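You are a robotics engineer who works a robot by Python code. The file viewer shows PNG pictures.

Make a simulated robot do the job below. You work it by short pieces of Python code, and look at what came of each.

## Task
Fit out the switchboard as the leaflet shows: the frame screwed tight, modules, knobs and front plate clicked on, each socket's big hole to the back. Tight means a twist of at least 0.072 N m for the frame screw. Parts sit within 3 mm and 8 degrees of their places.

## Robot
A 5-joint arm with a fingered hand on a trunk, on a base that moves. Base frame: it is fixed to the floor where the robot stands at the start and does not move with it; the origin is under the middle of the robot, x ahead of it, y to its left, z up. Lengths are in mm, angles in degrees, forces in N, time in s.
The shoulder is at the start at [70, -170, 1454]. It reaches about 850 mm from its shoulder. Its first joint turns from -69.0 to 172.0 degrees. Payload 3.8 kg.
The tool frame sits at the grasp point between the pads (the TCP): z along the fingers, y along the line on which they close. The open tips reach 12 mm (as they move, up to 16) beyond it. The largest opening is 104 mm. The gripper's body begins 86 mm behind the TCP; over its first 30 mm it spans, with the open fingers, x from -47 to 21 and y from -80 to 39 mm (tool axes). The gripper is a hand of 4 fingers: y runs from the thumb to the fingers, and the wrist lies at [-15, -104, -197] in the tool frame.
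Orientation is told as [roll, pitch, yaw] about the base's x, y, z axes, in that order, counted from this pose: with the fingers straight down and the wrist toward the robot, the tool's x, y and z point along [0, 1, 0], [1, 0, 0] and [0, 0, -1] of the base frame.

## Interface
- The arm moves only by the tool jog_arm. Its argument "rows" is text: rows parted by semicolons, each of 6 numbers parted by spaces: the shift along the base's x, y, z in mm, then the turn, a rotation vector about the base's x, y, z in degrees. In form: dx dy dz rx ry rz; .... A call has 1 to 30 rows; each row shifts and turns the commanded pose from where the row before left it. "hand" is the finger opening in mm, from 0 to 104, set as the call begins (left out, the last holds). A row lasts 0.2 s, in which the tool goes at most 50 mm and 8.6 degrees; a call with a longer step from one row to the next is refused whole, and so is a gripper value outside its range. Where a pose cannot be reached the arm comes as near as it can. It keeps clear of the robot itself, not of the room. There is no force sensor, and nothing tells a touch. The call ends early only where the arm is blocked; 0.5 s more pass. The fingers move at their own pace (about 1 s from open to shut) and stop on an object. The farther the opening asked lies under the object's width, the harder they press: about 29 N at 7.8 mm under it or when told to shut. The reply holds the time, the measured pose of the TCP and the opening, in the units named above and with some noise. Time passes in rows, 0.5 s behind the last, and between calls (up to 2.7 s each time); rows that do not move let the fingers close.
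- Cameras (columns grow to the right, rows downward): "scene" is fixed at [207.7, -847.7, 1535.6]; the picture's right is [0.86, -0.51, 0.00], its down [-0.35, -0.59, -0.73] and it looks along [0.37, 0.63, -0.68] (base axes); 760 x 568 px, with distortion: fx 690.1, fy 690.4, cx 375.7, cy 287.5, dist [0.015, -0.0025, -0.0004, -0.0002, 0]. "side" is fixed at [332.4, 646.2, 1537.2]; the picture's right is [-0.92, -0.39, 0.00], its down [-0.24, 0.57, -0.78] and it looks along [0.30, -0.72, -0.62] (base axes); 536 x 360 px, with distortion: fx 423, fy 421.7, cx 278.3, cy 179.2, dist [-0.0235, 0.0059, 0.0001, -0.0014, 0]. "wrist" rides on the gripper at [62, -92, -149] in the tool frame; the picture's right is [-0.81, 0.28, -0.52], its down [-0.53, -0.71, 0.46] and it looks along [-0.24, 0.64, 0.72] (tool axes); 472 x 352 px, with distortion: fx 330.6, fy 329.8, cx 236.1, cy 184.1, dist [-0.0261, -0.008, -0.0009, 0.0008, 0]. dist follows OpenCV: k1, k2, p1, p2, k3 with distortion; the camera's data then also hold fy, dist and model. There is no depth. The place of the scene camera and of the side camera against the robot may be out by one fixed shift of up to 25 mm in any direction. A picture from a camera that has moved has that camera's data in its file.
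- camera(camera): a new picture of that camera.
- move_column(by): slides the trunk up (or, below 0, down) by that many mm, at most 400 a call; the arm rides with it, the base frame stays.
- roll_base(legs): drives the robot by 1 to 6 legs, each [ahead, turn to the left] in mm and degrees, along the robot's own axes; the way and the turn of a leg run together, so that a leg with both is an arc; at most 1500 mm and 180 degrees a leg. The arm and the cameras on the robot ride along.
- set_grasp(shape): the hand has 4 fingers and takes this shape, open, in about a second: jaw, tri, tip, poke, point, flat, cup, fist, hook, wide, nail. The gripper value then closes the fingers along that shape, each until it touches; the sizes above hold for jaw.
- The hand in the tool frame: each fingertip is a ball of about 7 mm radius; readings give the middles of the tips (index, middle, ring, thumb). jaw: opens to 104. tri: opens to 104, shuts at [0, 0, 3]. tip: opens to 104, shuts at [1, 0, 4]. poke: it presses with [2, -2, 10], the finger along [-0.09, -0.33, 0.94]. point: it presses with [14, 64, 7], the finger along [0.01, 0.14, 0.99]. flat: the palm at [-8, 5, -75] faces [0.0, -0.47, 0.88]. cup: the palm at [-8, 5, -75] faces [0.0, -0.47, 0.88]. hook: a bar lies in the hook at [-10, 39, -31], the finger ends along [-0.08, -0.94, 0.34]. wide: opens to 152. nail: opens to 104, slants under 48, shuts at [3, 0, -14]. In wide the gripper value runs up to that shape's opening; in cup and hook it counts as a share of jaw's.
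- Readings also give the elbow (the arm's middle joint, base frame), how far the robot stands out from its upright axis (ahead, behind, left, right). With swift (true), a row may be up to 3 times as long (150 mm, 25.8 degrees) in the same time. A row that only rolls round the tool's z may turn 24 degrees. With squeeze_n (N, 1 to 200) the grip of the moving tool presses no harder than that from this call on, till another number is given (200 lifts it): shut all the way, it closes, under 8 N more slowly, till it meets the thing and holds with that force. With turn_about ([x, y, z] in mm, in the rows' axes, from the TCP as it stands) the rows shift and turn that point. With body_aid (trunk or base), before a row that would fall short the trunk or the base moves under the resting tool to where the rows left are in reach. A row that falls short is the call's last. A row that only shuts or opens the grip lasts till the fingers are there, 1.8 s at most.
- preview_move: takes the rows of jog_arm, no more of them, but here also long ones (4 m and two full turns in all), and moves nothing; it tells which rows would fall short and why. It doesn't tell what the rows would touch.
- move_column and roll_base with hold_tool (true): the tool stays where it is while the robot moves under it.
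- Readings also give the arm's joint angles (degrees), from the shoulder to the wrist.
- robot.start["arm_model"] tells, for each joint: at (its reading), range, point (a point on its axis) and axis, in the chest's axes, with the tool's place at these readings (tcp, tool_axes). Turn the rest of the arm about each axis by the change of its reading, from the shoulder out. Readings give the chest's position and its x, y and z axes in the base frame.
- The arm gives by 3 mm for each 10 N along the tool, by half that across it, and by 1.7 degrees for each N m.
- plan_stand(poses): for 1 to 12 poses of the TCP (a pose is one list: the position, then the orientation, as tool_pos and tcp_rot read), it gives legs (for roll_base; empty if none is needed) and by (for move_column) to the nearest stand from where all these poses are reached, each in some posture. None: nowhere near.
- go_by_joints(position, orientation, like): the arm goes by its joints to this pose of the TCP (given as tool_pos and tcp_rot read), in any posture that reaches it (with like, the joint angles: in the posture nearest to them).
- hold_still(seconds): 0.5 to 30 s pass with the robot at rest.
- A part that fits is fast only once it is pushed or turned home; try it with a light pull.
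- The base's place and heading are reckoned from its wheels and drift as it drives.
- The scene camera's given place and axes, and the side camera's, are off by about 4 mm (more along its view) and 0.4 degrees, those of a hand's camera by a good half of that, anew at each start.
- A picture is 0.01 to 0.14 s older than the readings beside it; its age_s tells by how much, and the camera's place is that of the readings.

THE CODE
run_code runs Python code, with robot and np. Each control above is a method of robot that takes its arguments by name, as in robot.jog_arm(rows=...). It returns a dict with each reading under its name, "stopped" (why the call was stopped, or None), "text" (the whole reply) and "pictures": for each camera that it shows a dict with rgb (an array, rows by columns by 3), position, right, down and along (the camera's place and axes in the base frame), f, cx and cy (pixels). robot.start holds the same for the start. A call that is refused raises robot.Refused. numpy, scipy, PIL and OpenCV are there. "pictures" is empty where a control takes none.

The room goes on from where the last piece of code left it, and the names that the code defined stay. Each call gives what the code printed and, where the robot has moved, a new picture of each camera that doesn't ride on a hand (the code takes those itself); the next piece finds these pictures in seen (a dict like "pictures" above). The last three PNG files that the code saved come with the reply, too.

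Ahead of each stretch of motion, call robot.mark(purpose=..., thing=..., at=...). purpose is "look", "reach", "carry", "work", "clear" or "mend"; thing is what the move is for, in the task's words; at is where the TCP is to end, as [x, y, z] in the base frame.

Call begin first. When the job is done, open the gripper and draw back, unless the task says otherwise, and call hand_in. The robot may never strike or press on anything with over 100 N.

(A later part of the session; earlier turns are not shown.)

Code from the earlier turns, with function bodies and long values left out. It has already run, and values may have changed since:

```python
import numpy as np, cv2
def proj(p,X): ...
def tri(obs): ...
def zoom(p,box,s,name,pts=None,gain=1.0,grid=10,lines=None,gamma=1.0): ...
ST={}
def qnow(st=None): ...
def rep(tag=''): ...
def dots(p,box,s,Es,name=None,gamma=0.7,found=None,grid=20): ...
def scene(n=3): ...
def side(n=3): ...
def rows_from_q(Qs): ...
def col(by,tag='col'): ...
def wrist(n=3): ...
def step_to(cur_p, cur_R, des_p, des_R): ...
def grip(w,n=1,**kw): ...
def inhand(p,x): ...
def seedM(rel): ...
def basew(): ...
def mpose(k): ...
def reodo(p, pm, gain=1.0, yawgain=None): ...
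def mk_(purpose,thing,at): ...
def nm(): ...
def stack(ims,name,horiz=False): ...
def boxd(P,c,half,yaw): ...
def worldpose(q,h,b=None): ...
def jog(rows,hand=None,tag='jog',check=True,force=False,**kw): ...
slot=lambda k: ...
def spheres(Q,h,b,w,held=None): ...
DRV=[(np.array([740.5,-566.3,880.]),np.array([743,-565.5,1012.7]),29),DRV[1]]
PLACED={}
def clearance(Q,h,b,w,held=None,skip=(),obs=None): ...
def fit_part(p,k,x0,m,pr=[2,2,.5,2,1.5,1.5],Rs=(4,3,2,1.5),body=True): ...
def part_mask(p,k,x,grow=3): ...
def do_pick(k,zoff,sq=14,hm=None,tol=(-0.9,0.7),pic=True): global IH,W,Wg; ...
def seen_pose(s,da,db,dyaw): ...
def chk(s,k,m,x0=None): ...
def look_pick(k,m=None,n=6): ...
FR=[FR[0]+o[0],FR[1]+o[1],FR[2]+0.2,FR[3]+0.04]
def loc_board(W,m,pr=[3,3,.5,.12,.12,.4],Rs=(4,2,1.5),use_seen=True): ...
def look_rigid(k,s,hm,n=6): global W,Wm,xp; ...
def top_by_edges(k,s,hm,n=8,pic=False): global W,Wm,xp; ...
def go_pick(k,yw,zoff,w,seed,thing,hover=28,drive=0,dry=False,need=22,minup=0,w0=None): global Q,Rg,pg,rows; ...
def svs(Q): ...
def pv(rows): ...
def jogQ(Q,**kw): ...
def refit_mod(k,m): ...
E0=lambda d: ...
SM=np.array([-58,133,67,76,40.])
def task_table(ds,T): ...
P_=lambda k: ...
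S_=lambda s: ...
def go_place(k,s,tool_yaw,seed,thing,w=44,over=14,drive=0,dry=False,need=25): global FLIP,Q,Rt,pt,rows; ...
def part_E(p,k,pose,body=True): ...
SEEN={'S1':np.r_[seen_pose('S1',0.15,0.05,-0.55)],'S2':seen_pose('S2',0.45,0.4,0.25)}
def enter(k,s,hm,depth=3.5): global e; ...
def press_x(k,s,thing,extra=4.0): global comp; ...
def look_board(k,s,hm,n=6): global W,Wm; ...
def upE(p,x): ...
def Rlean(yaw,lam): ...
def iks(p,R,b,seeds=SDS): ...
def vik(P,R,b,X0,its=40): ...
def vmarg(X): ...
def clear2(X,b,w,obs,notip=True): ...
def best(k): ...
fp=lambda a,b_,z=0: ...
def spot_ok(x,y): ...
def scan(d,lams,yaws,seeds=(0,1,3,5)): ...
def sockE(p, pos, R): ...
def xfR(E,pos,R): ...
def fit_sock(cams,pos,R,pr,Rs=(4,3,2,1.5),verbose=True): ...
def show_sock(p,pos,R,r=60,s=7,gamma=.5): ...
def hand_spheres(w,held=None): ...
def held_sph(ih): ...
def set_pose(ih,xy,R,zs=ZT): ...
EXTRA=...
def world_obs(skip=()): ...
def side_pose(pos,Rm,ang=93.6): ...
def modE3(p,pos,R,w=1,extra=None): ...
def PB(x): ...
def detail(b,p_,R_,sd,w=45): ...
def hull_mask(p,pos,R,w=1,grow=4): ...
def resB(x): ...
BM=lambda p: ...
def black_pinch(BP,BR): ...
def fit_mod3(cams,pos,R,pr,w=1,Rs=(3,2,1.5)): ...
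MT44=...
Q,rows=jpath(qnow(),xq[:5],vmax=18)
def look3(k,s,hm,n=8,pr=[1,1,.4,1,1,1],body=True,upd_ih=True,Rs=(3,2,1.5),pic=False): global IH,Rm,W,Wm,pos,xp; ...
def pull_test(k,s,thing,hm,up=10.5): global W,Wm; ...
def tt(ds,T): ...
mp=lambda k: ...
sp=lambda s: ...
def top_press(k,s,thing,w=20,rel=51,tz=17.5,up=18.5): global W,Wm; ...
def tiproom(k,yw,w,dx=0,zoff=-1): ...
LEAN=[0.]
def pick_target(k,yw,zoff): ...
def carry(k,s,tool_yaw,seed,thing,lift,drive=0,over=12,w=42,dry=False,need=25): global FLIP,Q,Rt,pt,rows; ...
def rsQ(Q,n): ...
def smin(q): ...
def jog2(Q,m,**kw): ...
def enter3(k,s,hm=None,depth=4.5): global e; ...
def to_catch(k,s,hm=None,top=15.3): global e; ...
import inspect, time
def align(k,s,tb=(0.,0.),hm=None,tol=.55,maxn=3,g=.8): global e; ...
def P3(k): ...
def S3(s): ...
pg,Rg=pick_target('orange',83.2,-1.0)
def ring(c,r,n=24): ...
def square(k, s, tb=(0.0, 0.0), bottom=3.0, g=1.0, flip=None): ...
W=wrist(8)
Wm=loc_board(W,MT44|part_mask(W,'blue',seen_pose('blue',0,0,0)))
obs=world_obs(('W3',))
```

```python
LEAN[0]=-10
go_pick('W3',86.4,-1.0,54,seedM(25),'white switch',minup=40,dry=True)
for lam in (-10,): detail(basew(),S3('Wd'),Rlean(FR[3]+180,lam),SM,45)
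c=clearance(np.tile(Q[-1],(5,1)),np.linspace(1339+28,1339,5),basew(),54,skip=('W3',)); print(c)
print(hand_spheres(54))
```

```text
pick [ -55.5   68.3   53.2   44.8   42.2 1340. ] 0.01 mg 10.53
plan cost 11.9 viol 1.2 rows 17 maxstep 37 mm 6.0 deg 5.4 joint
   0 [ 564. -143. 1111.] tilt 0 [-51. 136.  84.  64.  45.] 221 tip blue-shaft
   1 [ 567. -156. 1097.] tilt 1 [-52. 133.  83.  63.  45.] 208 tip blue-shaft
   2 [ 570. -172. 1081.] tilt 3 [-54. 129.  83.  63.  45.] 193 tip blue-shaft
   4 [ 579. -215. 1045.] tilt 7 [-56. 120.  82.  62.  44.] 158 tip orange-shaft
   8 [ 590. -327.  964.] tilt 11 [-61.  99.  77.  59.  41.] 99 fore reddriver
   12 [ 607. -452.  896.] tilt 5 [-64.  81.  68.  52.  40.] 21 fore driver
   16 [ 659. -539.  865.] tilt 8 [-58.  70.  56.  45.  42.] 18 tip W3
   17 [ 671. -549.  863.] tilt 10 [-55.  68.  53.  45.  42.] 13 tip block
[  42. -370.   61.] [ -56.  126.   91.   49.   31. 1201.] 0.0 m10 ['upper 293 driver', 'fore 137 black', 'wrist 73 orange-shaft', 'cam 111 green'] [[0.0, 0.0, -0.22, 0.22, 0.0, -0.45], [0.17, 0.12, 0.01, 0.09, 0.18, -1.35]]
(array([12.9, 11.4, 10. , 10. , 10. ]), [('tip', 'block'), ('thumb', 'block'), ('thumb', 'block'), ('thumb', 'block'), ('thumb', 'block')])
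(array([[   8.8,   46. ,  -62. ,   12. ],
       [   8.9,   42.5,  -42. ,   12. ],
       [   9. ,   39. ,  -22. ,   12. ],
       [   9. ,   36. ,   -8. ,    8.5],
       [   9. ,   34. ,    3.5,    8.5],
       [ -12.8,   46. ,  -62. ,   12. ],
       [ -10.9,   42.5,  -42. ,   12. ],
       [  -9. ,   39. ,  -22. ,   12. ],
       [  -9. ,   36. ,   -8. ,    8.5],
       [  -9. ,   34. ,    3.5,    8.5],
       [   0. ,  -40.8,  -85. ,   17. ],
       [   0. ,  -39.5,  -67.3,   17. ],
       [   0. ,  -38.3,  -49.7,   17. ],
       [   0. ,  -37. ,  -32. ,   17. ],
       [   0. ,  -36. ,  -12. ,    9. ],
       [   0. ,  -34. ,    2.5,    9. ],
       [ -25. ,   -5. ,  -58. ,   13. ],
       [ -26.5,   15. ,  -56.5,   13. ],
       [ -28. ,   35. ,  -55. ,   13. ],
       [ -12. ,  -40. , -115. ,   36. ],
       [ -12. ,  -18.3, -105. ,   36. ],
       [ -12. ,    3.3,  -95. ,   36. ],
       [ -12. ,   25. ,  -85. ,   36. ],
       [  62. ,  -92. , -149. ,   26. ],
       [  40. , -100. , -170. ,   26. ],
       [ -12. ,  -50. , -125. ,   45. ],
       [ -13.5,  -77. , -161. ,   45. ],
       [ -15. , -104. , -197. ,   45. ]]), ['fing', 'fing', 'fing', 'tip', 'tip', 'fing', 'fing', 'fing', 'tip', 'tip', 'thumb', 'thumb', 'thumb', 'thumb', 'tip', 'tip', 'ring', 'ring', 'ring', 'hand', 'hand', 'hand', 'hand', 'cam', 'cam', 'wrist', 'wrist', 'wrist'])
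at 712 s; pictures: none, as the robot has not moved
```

```python
c=clearance(Q,1368,basew(),54)
for i in range(10,18): print(i,np.round(worldpose(Q[i],1368,basew())[0]),round(c[0][i]),c[1][i])
robot.mark(**mk_('clear','blue dimmer',np.r_[slot('blue')[:2],FR[2]+50]))
grip(54,1,squeeze_n=8)
col(1340+30-ST['chest position'][2])
robot.mark(**mk_('reach','white switch',pg))
Qa=Q.copy(); Qa+=(qnow()-Qa[0])*np.linspace(1,0,len(Qa))[:,None]
jogQ(Qa[:16]); rep()
W=wrist(8); zoom(W,(0,0,472,352),2,'b.png',gamma=.6)
```

```text
10 [ 595. -390.  926.] 45 ('fore', 'driver')
11 [ 600. -421.  910.] 27 ('fore', 'driver')
12 [ 607. -452.  896.] 21 ('fore', 'driver')
13 [ 617. -480.  884.] 25 ('fore', 'driver')
14 [ 630. -505.  875.] 27 ('wrist', 'driver')
15 [ 645. -525.  869.] 22 ('wrist', 'driver')
16 [ 659. -539.  865.] 18 ('tip', 'W3')
17 [ 671. -549.  863.] 13 ('tip', 'block')
grip 54 gap 52.5 tips [[-0.1, 32.4, 4.6], [-8.2, -4.0, -48.1], [-25.4, -6.6, -54.9], [-1.5, -34.6, 2.6]] t 713.2
 t 720.0 tcp [644.8, -524.1, 870.8] [-6.0, 0.0, 94.1] gap 53.2 q [-60.   71.8  59.3  46.   41.3] h 1371.8 base [  41.4 -371.2   61.6] model err [ 0.7 -0.9 -0.1] [-0.03, 0.13, 0.08]
at 720 s; pictures: scene, side, b.png
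```

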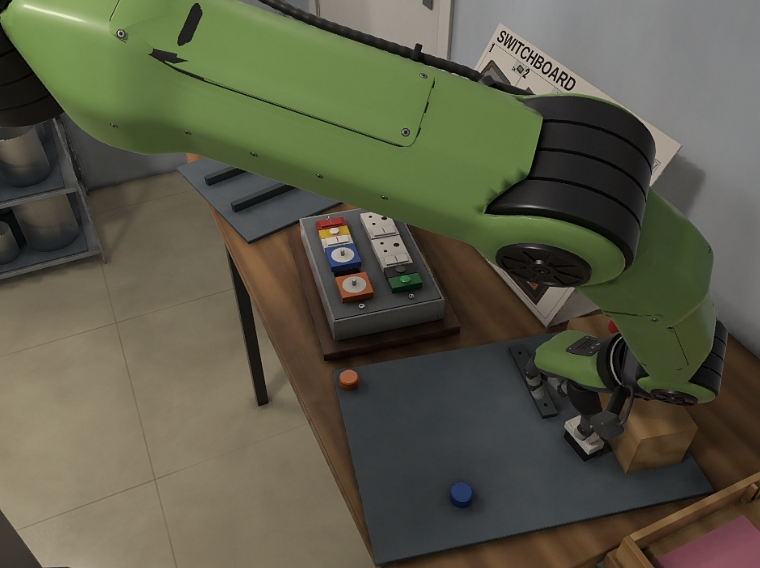

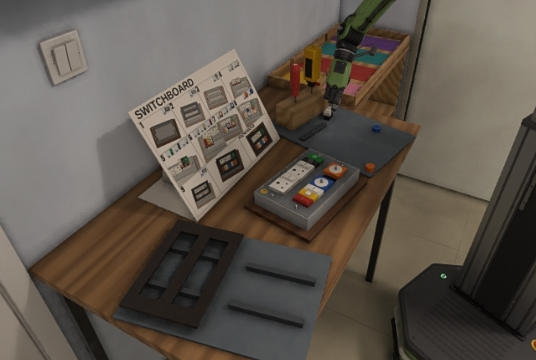

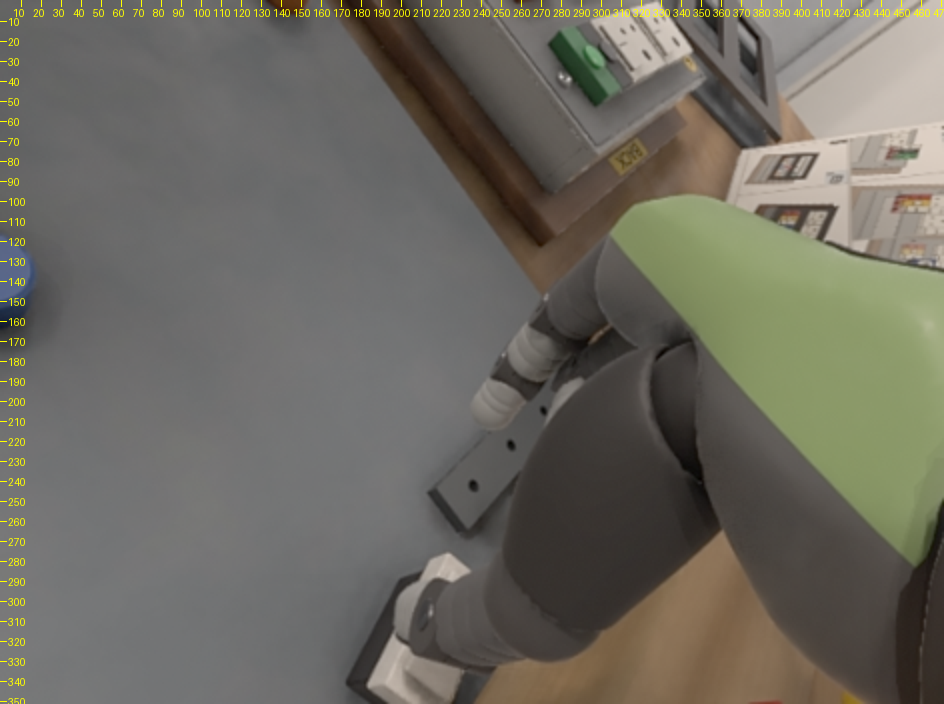

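```python
S_=side(10)
P,r,N=spheres(Q[-1][None],1340,basew(),54); P=P[0]
P0,r0,N0=spheres(qnow()[None],ST['chest position'][2],basew(),54)
zoom(S_,(270,0,400,140),7,'a.png',gamma=.6,pts=proj(S_,np.vstack([P0[0][[4,15,19,22,25,27]],P[[4,15,19,22,25,27]]])))
look_pick('W3')
```

```text
fit [(13, 13)]
[-0.92, -0.35, -0.06, 0.01, 0.0, -0.02] tcp [ 644.1 -526.5  869.8] [-6.   0.  93.8]
['W3'] off [-22.25, -24.54, 36.55] yaw err 7.41
at 720 s; pictures: a.png
```

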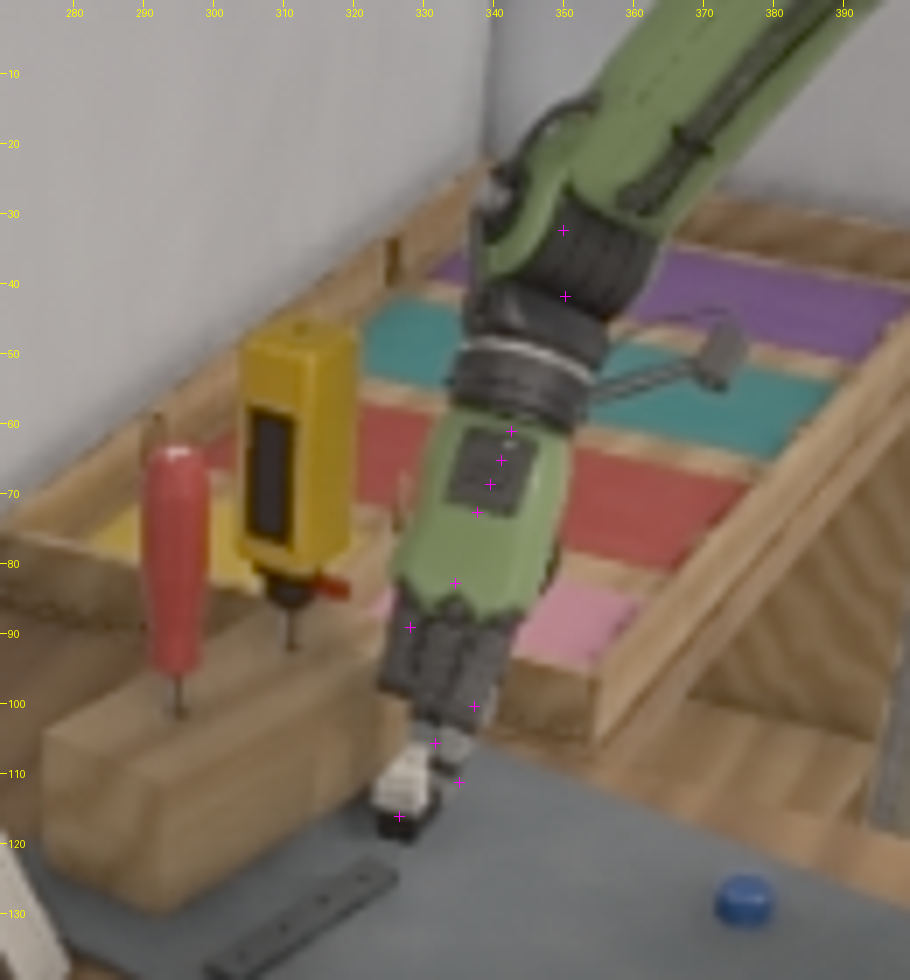

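```python
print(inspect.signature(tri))
SC=dict(scene(2))
t_=tri([(SC,(631,380)),(S_,(319,84))]) if True else None
print(t_)
```

```text
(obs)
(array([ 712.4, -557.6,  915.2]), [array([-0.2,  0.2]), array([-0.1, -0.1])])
at 720 s; pictures: none, as the robot has not moved
```

```python
TRIG=t_[0]; EXTRA.append(('trigger',TRIG+[4,-1,0],np.array([9.,7,7]),-15.))
qa,qb,dh,er=step_to(Wm['tp'],Wm['tR'],pg,Rg); q=qnow(); QE=np.array([q+(qb-qa)*t for t in (0,.35,.7,.9,1)]); h=ST['chest position'][2]; print(qb-qa,dh,er)
print(clearance(QE,h,basew(),54)); print(clearance(np.tile(QE[-1],(5,1)),np.linspace(h,h+dh,5),basew(),54,skip=('W3',)))
P,r,N=spheres(QE[-1][None],h+dh,basew(),54); D=np.linalg.norm(P[0]-TRIG,axis=1)-r; print(D.min(),N[D.argmin()])
rows=rows_from_q(QE); print(np.round(rows,1), pv(rows)[:80])
```

```text
[ 4.6 -3.6 -5.9 -1.4  0.8] -29.69742721424086 0.01731556319954396
(array([22.5, 18.6, 16.3, 11.7,  9.1]), [('wrist', 'driver'), ('wrist', 'driver'), ('wrist', 'driver'), ('ring', 'trigger'), ('ring', 'trigger')])
(array([9.1, 8.5, 8.5, 8.7, 7.1]), [('ring', 'trigger'), ('ring', 'trigger'), ('ring', 'trigger'), ('ring', 'trigger'), ('hand', 'trigger')])
13.768786344096377 hand
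[[10.4 -7.4 -1.6  0.  -1.5 -2.6]
 [ 9.5 -7.7 -1.8  0.  -1.4 -2.6]
 [ 5.  -4.6 -1.2  0.  -0.7 -1.5]
 [ 2.4 -2.3 -0.6  0.  -0.4 -0.8]] every row is in reach
at 720 s; pictures: scene, side
```

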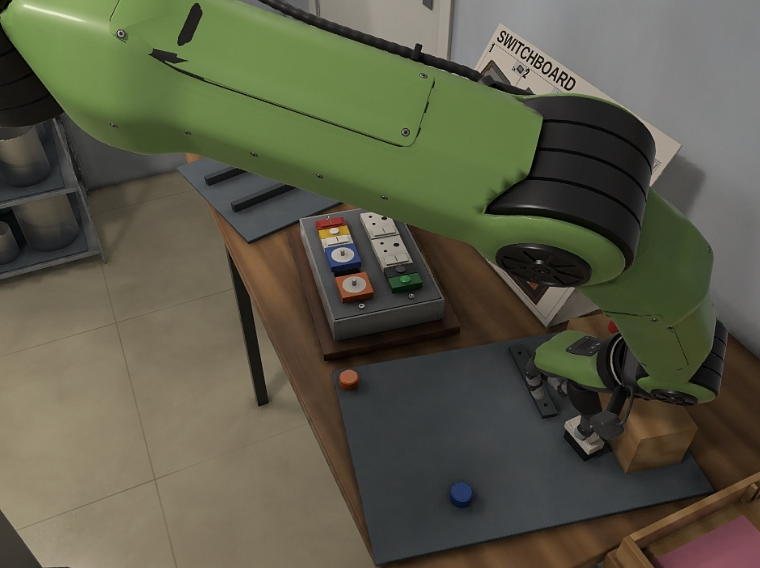

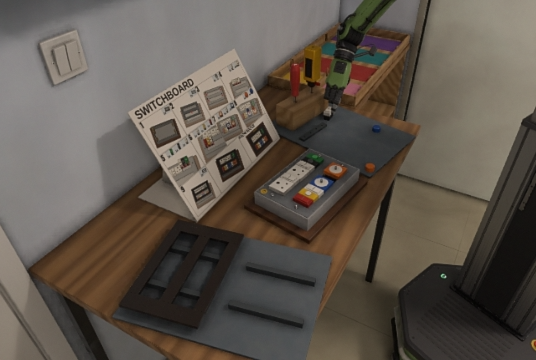

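```python
jog(rows); rep(); look_pick('W3')
S_=side(10); a=zoom(S_,(270,20,380,140),7,None,gamma=.6); b_=zoom(Wm,(140,180,290,330),5.6,None,gamma=.6); stack([a,b_],'a.png',True)
print('want',Rg.T@(P3('W3')-pg), Wm['tp']-pg)
```

```text
t 721.2 tcp [672.9, -544.2, 864.0] [-10.0, -0.1, 87.1] gap 53.2 q [-55.5  68.6  53.3  45.   42.3] h 1368.4 base [  42.  -372.3   61.6] model err [-0.3  0.8 -0.5] [-0.01, -0.08, 0.09] 
fit [(65, 60)]
[-0.99, -0.96, -0.3, 0.0, 0.04, 0.03] tcp [ 672.4 -547.5  863.7] [-9.9 -0.1 86.8]
['W3'] off [5.46, -1.84, 27.32] yaw err 0.42
want [-0.6 -0.6 -0.9] [ 1.2  1.1 28.9]
at 721 s; pictures: scene, side, a.png
```

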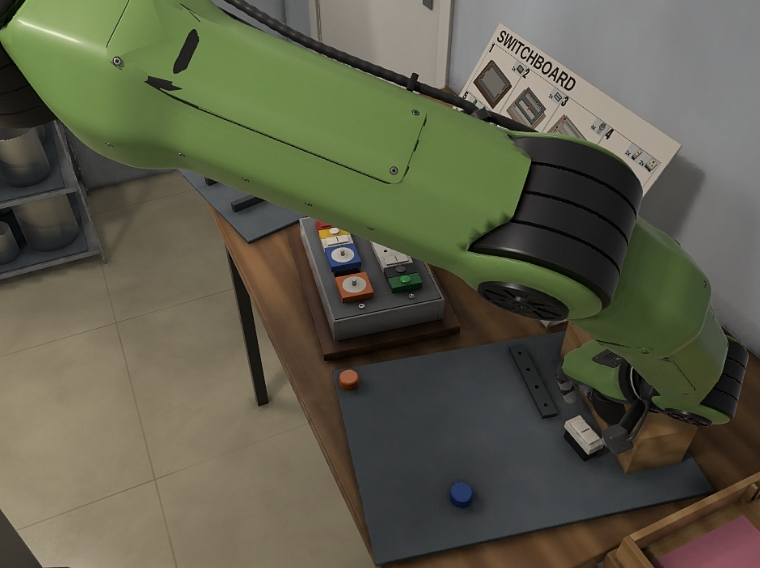

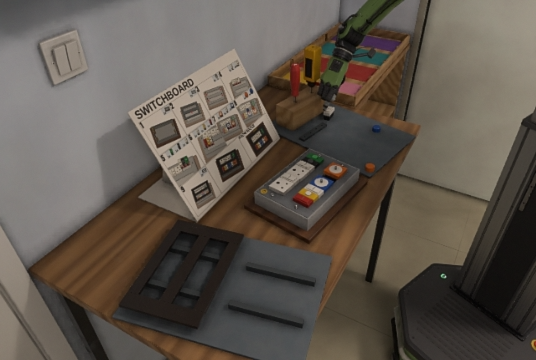

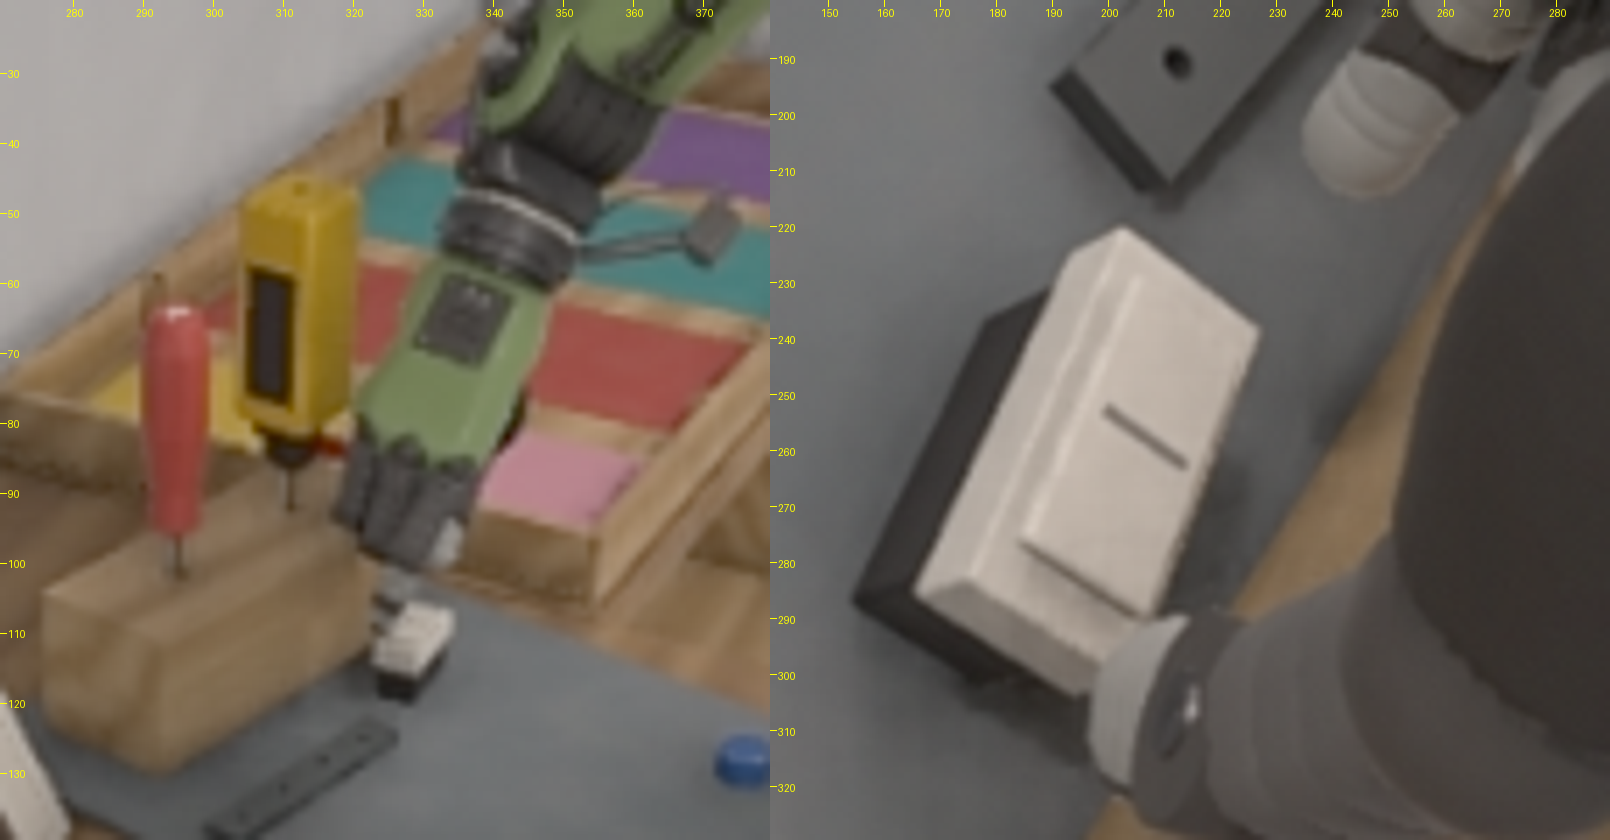

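```python
do_pick('W3',-0.8,sq=5,hm=MT44,tol=(-1.3,1.1))
S_=side(10); zoom(S_,(270,20,380,140),7,'a.png',gamma=.6)
carry('W3','Wd',FR[3]+180,SM,'white switch',25,dry=True)
```

```text
t 722.2 z 836.8 rot [-10.0, -0.1, 87.1] gap 53.2 tips [-0.4, 32.9, 3.5] [-9.2, -4.2, -47.0] [-1.5, -34.6, 2.6] trunk 146.0
fit [(39, 39)]
[-0.71, -0.52, 0.14, 0.0, 0.04, 0.09] tcp [ 671.7 -548.1  836.8] [-9.9 -0.  86.9]
off [0.24, -1.27, 0.9]
adjust t 723.0 z 834.0 rot [-10.0, -0.1, 87.1] gap 53.2 tips [-0.4, 32.9, 3.5] [-9.2, -4.2, -47.0] [-1.5, -34.6, 2.6] trunk 148.0
grip 0 gap 40.8 tips [[0.0, 25.8, 4.1], [-7.8, -2.8, -52.1], [-25.1, -7.1, -60.5], [-0.5, -29.6, 2.7]] t 724.3
fit [(75, 54)]
part [672.7, -546.73, 835.87, 87.0, -0.04, 0.0] d [1.1, 2.58, 0.02, 0.62, -0.04, 0.0] sd [0.08, 0.1, 0.12, 0.19, 0.14, 0.23]
in hand [-0.71, 1.37, 1.05] yaw in hand 0.2
place [557.62, -178.61, 864.91] [ -9.9  -0.  165.1] [ -56.2  125.8   90.4   49.2   30.8 1202.5] 0.0 mg 9.79
plan cost 9.0 viol 0.6 rows 15 maxstep 36 mm 6.4 deg 5.6 joint
   0 [ 672. -547.  860.] tilt 10 [-56.  69.  53.  45.  42.] 9 ring trigger
   1 [ 659. -537.  862.] tilt 8 [-57.  70.  56.  46.  42.] 18 wrist driver
   2 [ 642. -523.  865.] tilt 6 [-59.  71.  59.  48.  41.] 22 held strip
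   5 [ 593. -450.  885.] tilt 6 [-64.  79.  70.  51.  38.] 25 fore driver
   10 [ 568. -290.  954.] tilt 9 [-62. 104.  85.  50.  35.] 67 held orange-shaft
   14 [ 558. -194. 1015.] tilt 9 [-57. 123.  90.  49.  32.] 104 held orange-shaft
   15 [ 558. -179. 1026.] tilt 10 [-56. 126.  90.  49.  31.] 117 held orange-shaft
at 724 s; pictures: scene, side, v177.png, a.png
```

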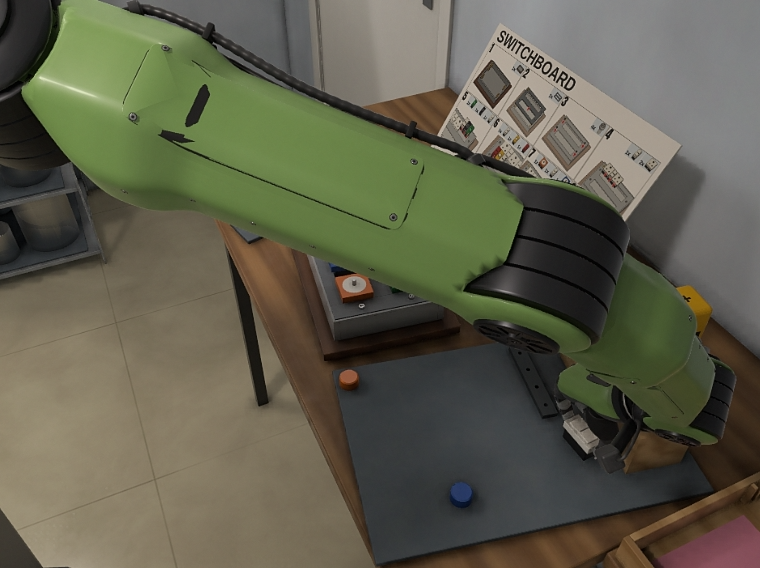

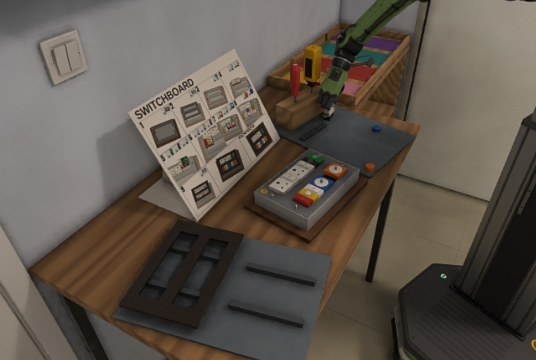

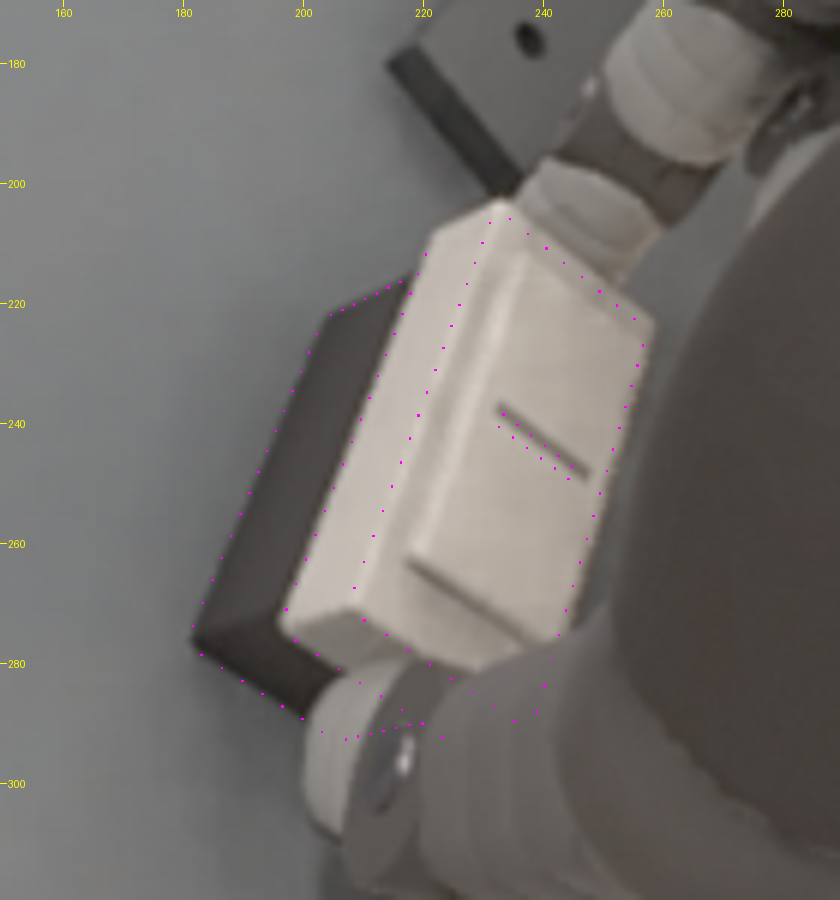

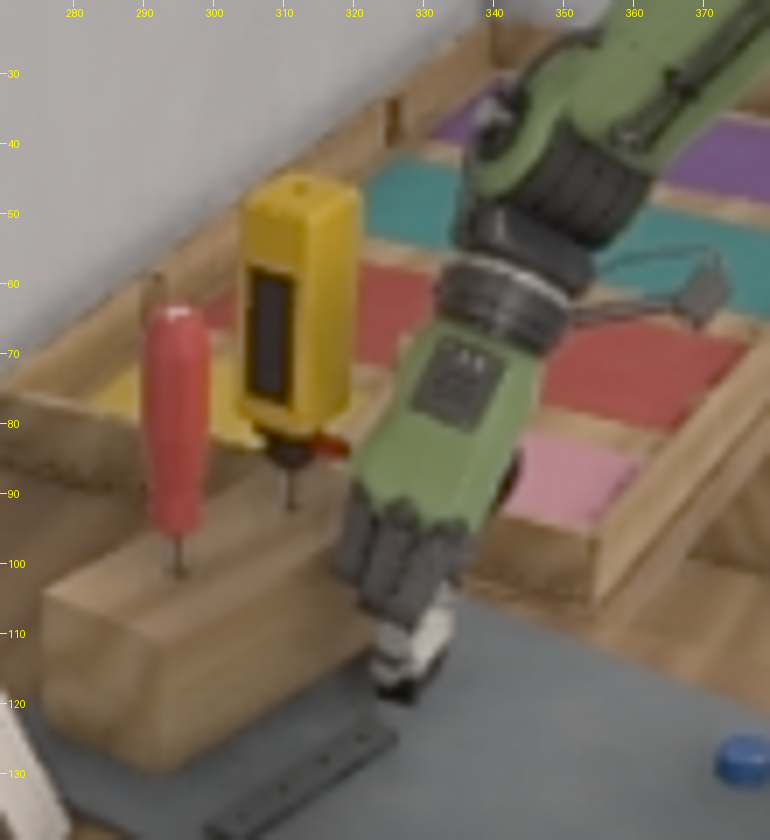

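```python
W=wrist(10); x,E=fit_part(W,'W3',mpose('W3'),MT44,pr=[2,2,1.,2,.3,.3]); IH=inhand(W,x); print(IH[0])
dots(W,(150,170,290,320),6,[E],'a.png',gamma=.5)
carry('W3','Wd',FR[3]+180,SM,'white switch',25,over=16)
e=look3('W3','Wd',MT44,pr=[1.5,1.5,.7,2,2,2],Rs=(4,3,2,1.5),pic=True); print(ST['fingertips'])
```

```text
fit [(74, 73)]
part [671.84, -547.33, 836.44, 86.75, -0.41, 0.21] d [0.24, 1.99, 0.6, 0.38, -0.41, 0.21] sd [0.2, 0.21, 0.35, 0.16, 0.15, 0.18]
[ 0.3  0.1 -2.1]
place [556.76, -176.81, 861.95] [ -9.5  -0.2 165.3] [ -55.9  126.3   90.3   49.9   31.3 1195.9] 0.0 mg 10.05
plan cost 9.0 viol 0.6 rows 15 maxstep 36 mm 6.4 deg 5.6 joint
   0 [ 672. -547.  860.] tilt 10 [-56.  69.  53.  45.  42.] 9 ring trigger
   1 [ 659. -536.  862.] tilt 8 [-57.  70.  56.  46.  41.] 18 wrist driver
   2 [ 643. -520.  864.] tilt 6 [-59.  72.  59.  47.  41.] 24 held strip
   5 [ 598. -444.  883.] tilt 5 [-64.  80.  71.  48.  38.] 25 fore driver
   10 [ 572. -286.  955.] tilt 8 [-62. 105.  85.  49.  35.] 67 held orange-shaft
   14 [ 559. -192. 1018.] tilt 8 [-57. 124.  89.  50.  32.] 111 held orange-shaft
   15 [ 557. -177. 1030.] tilt 10 [-56. 126.  90.  50.  31.] 123 held orange-shaft
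tcp [ 557.5 -177.8 1028.4] down -131.8490192573986
 t 730.9 tcp [555.5, -176.3, 897.7] [-9.7, -0.3, 165.4] gap 40.7 q [-55.9 126.   90.5  49.5  31.2] h 1233.5 base [  40.3 -372.9   61.6] model err [ 0.8  0.3 -0.9] [-0.02, 0.1, 0.06] 
fit (107, 100)
[1.04, 0.89, 0.74, -0.01, 0.16, 0.17] tcp [ 557.8 -177.7  898.8] [ -9.7  -0.4 165.2]
fit [(69, 53)]
d [0.05, 0.16, -0.17, 0.33, -0.03, 0.01] sd [0.19, 0.29, 0.44, 0.19, 0.24, 0.15]
bottom in slot axes [1.17, -0.24, 18.05] top [1.27, -0.49, 47.35] yaw -0.04 lean toward a,b [0.18, -0.48]
[[0.0, 25.8, 4.1], [-7.1, -3.0, -57.1], [-25.1, -4.5, -63.5], [-0.5, -29.6, 2.7]]
at 731 s; pictures: scene, side, a.png, v178.png
```

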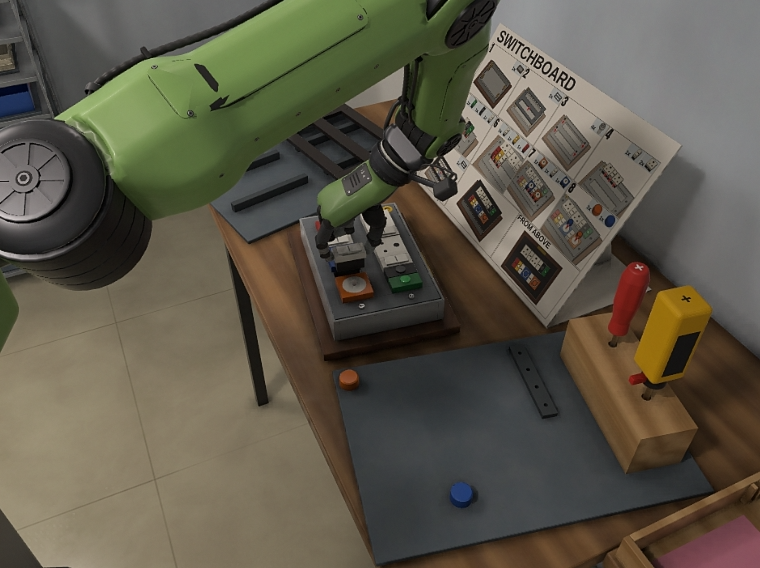

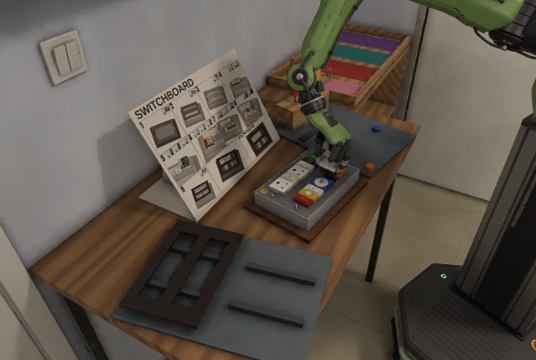

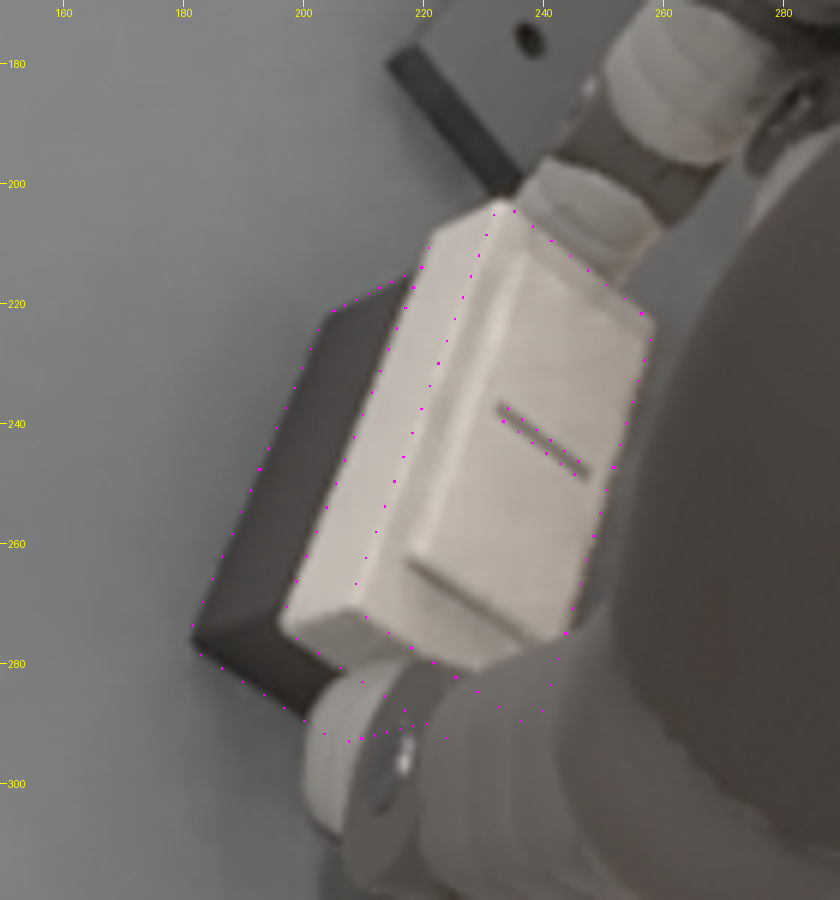

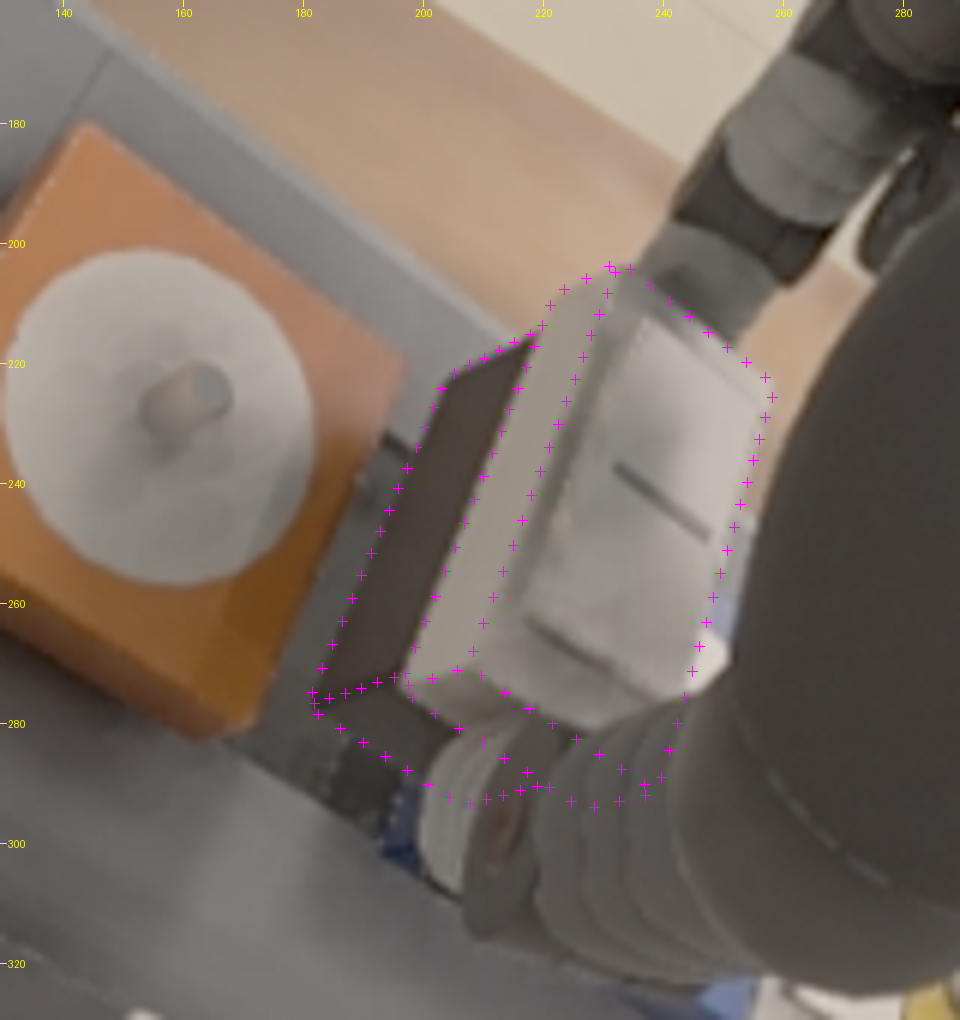

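```python
reodo(W,Wm,.6,.2)
robot.mark(**mk_('carry','white switch',np.r_[slot('Wd')[:2],FR[2]+16]))
ok=align('W3','Wd',tb=(0.,0.2)); print(ok, ST['fingertips'])
if ok: ok=enter3('W3','Wd'); print(ok)
```

```text
nudge [-0.82, 0.58, 0.0] [[-0.81, 0.57, 0.43, 0.01, -0.0, 0.09]] dz 0.44
fit (111, 101)
[-0.21, -0.59, 0.87, 0.07, 0.19, 0.11] tcp [ 557.2 -176.7  882.9] [ -9.7  -0.4 165.2]
fit [(46, 35)]
d [0.05, -0.0, -0.03, -0.09, 0.02, -0.06] sd [0.1, 0.14, 0.22, 0.4, 0.2, 0.15]
bottom in slot axes [0.36, 0.58, 2.14] top [0.47, 0.34, 31.44] yaw -0.16 lean toward a,b [0.21, -0.46]
True [[0.0, 25.8, 4.1], [-7.1, -3.0, -57.1], [-25.1, -4.5, -63.5], [-0.5, -29.6, 2.7]]
fit (109, 99)
[-0.13, -1.33, 0.45, -0.05, 0.2, 0.09] tcp [ 556.5 -177.2  876.1] [ -9.6  -0.3 165.3]
fit [(28, 25)]
d [0.34, 0.06, -0.18, -1.64, 0.04, -0.21] sd [0.25, 0.37, 0.57, 0.54, 0.59, 0.34]
bottom in slot axes [0.26, -0.66, -4.82] top [0.14, -0.08, 24.47] yaw -0.24 lean toward a,b [-0.23, 1.14]
compression -0.1711331466667616
True
at 733 s; pictures: scene, side, v179.png
```

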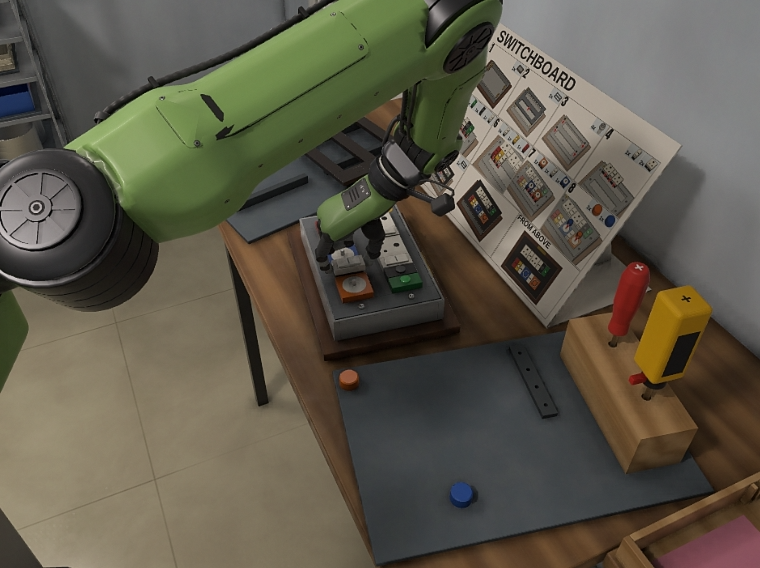

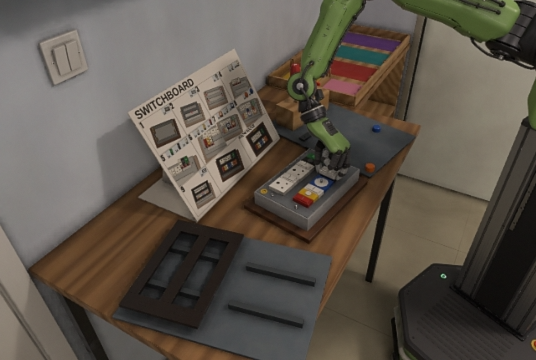

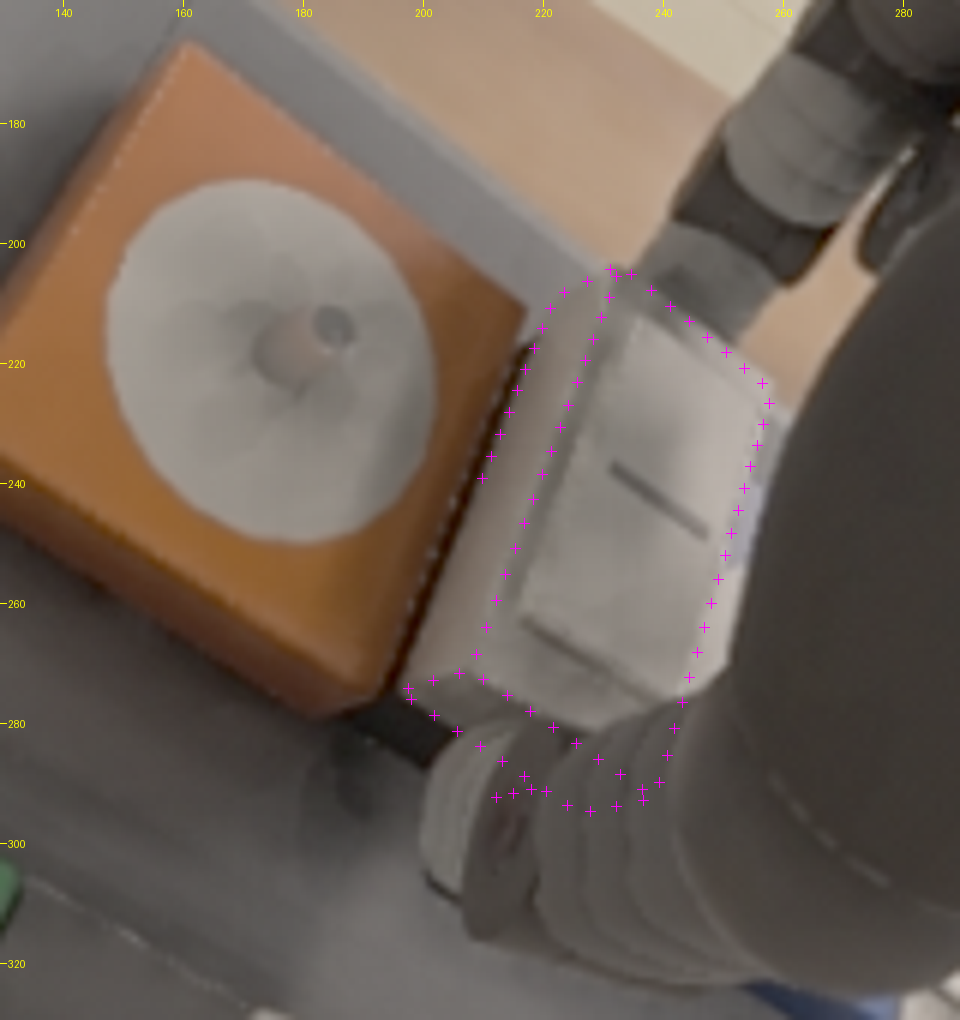

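```python
print(to_catch('W3','Wd',top=16))
```

```text
t 733.8 z 867.6 rot [-9.7, -0.3, 165.4] gap 40.8 tips [0.0, 25.8, 4.1] [-7.1, -3.0, -57.1] [-0.5, -29.6, 2.7] trunk 286.0
fit [(0, 0), (82, 70), (0, 0), (1, 1), (6, 6), (6, 6), (2, 2), (6, 5), (0, 0), (13, 12), (0, 0)]
[-0.26, -1.07, 0.95, 0.04, 0.2, 0.08] tcp [ 556.8 -176.9  868.4] [ -9.7  -0.5 165.3]
fit [(21, 20)]
d [-0.33, 0.34, -0.32, -1.16, 0.02, 0.58] sd [0.27, 0.51, 0.68, 0.57, 0.69, 0.45]
bottom in slot axes [-0.38, 0.04, -12.62] top [-0.37, 0.35, 16.68] yaw 0.54 lean toward a,b [0.01, 0.62]
compression 0.8176185633557687 tcp 15.11271476713614
16.678701492364713
at 734 s; pictures: scene, side, a.png
```

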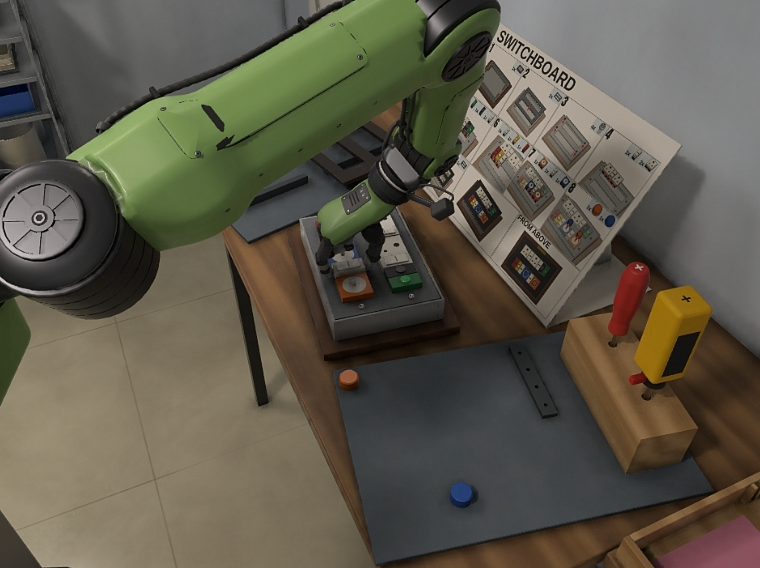

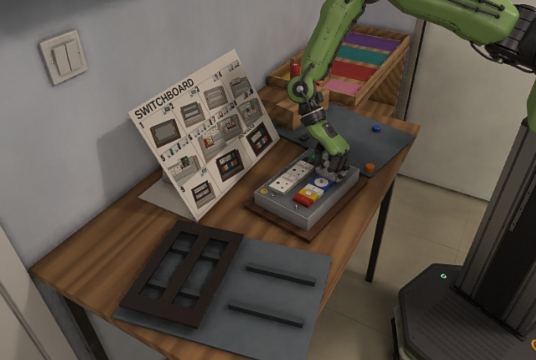

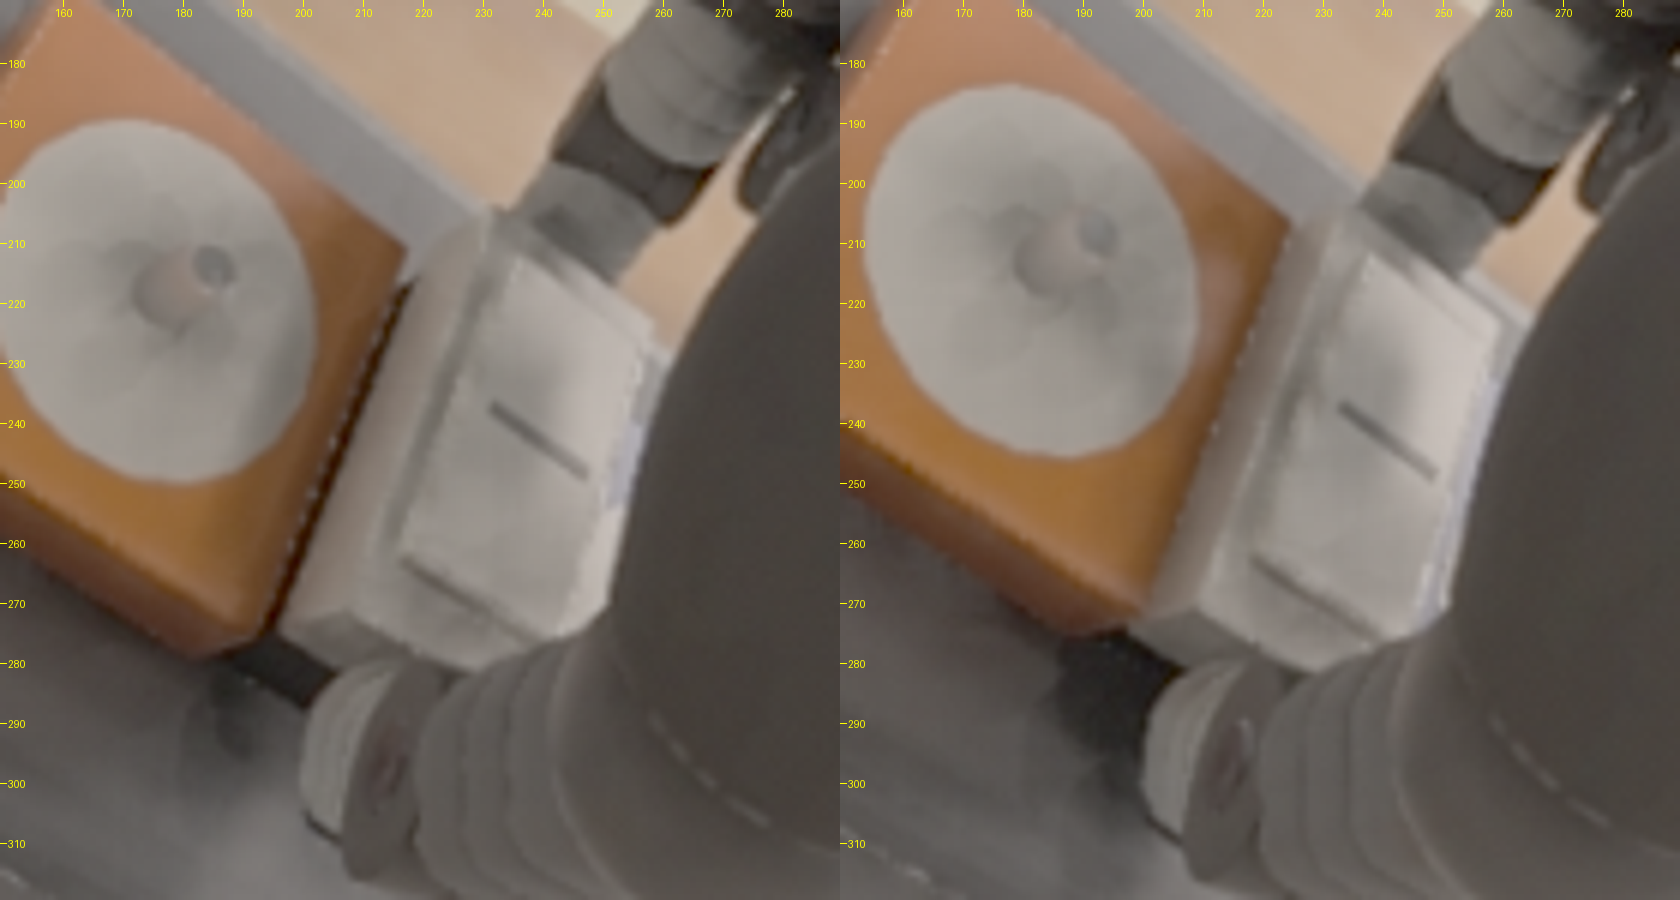

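```python
print(top_press('W3','Wd','white switch',w=20,tz=18.8,up=21))
```

```text
grip 51 gap 50.4 tips [[0.5, 32.0, 3.5], [-7.7, -4.1, -49.7], [-24.8, -6.9, -57.3], [-0.6, -33.2, 2.4]] t 735.1
grip 20 gap 18.1 tips [[0.1, 14.2, 3.7], [-9.6, -4.3, -46.7], [-24.2, -6.8, -56.0], [0.6, -17.1, 3.7]] t 737.4
press t 738.3 z 877.1 rot [-9.8, -0.2, 165.4] gap 23.0 tips [-0.3, 16.1, 4.4] [-8.2, -3.6, -47.2] [-0.4, -19.0, 3.5] trunk 280.0
tcp 23.792755119793696 compression 4.992755119793696
23.792755119793696
at 738 s; pictures: scene, side, b.png
```

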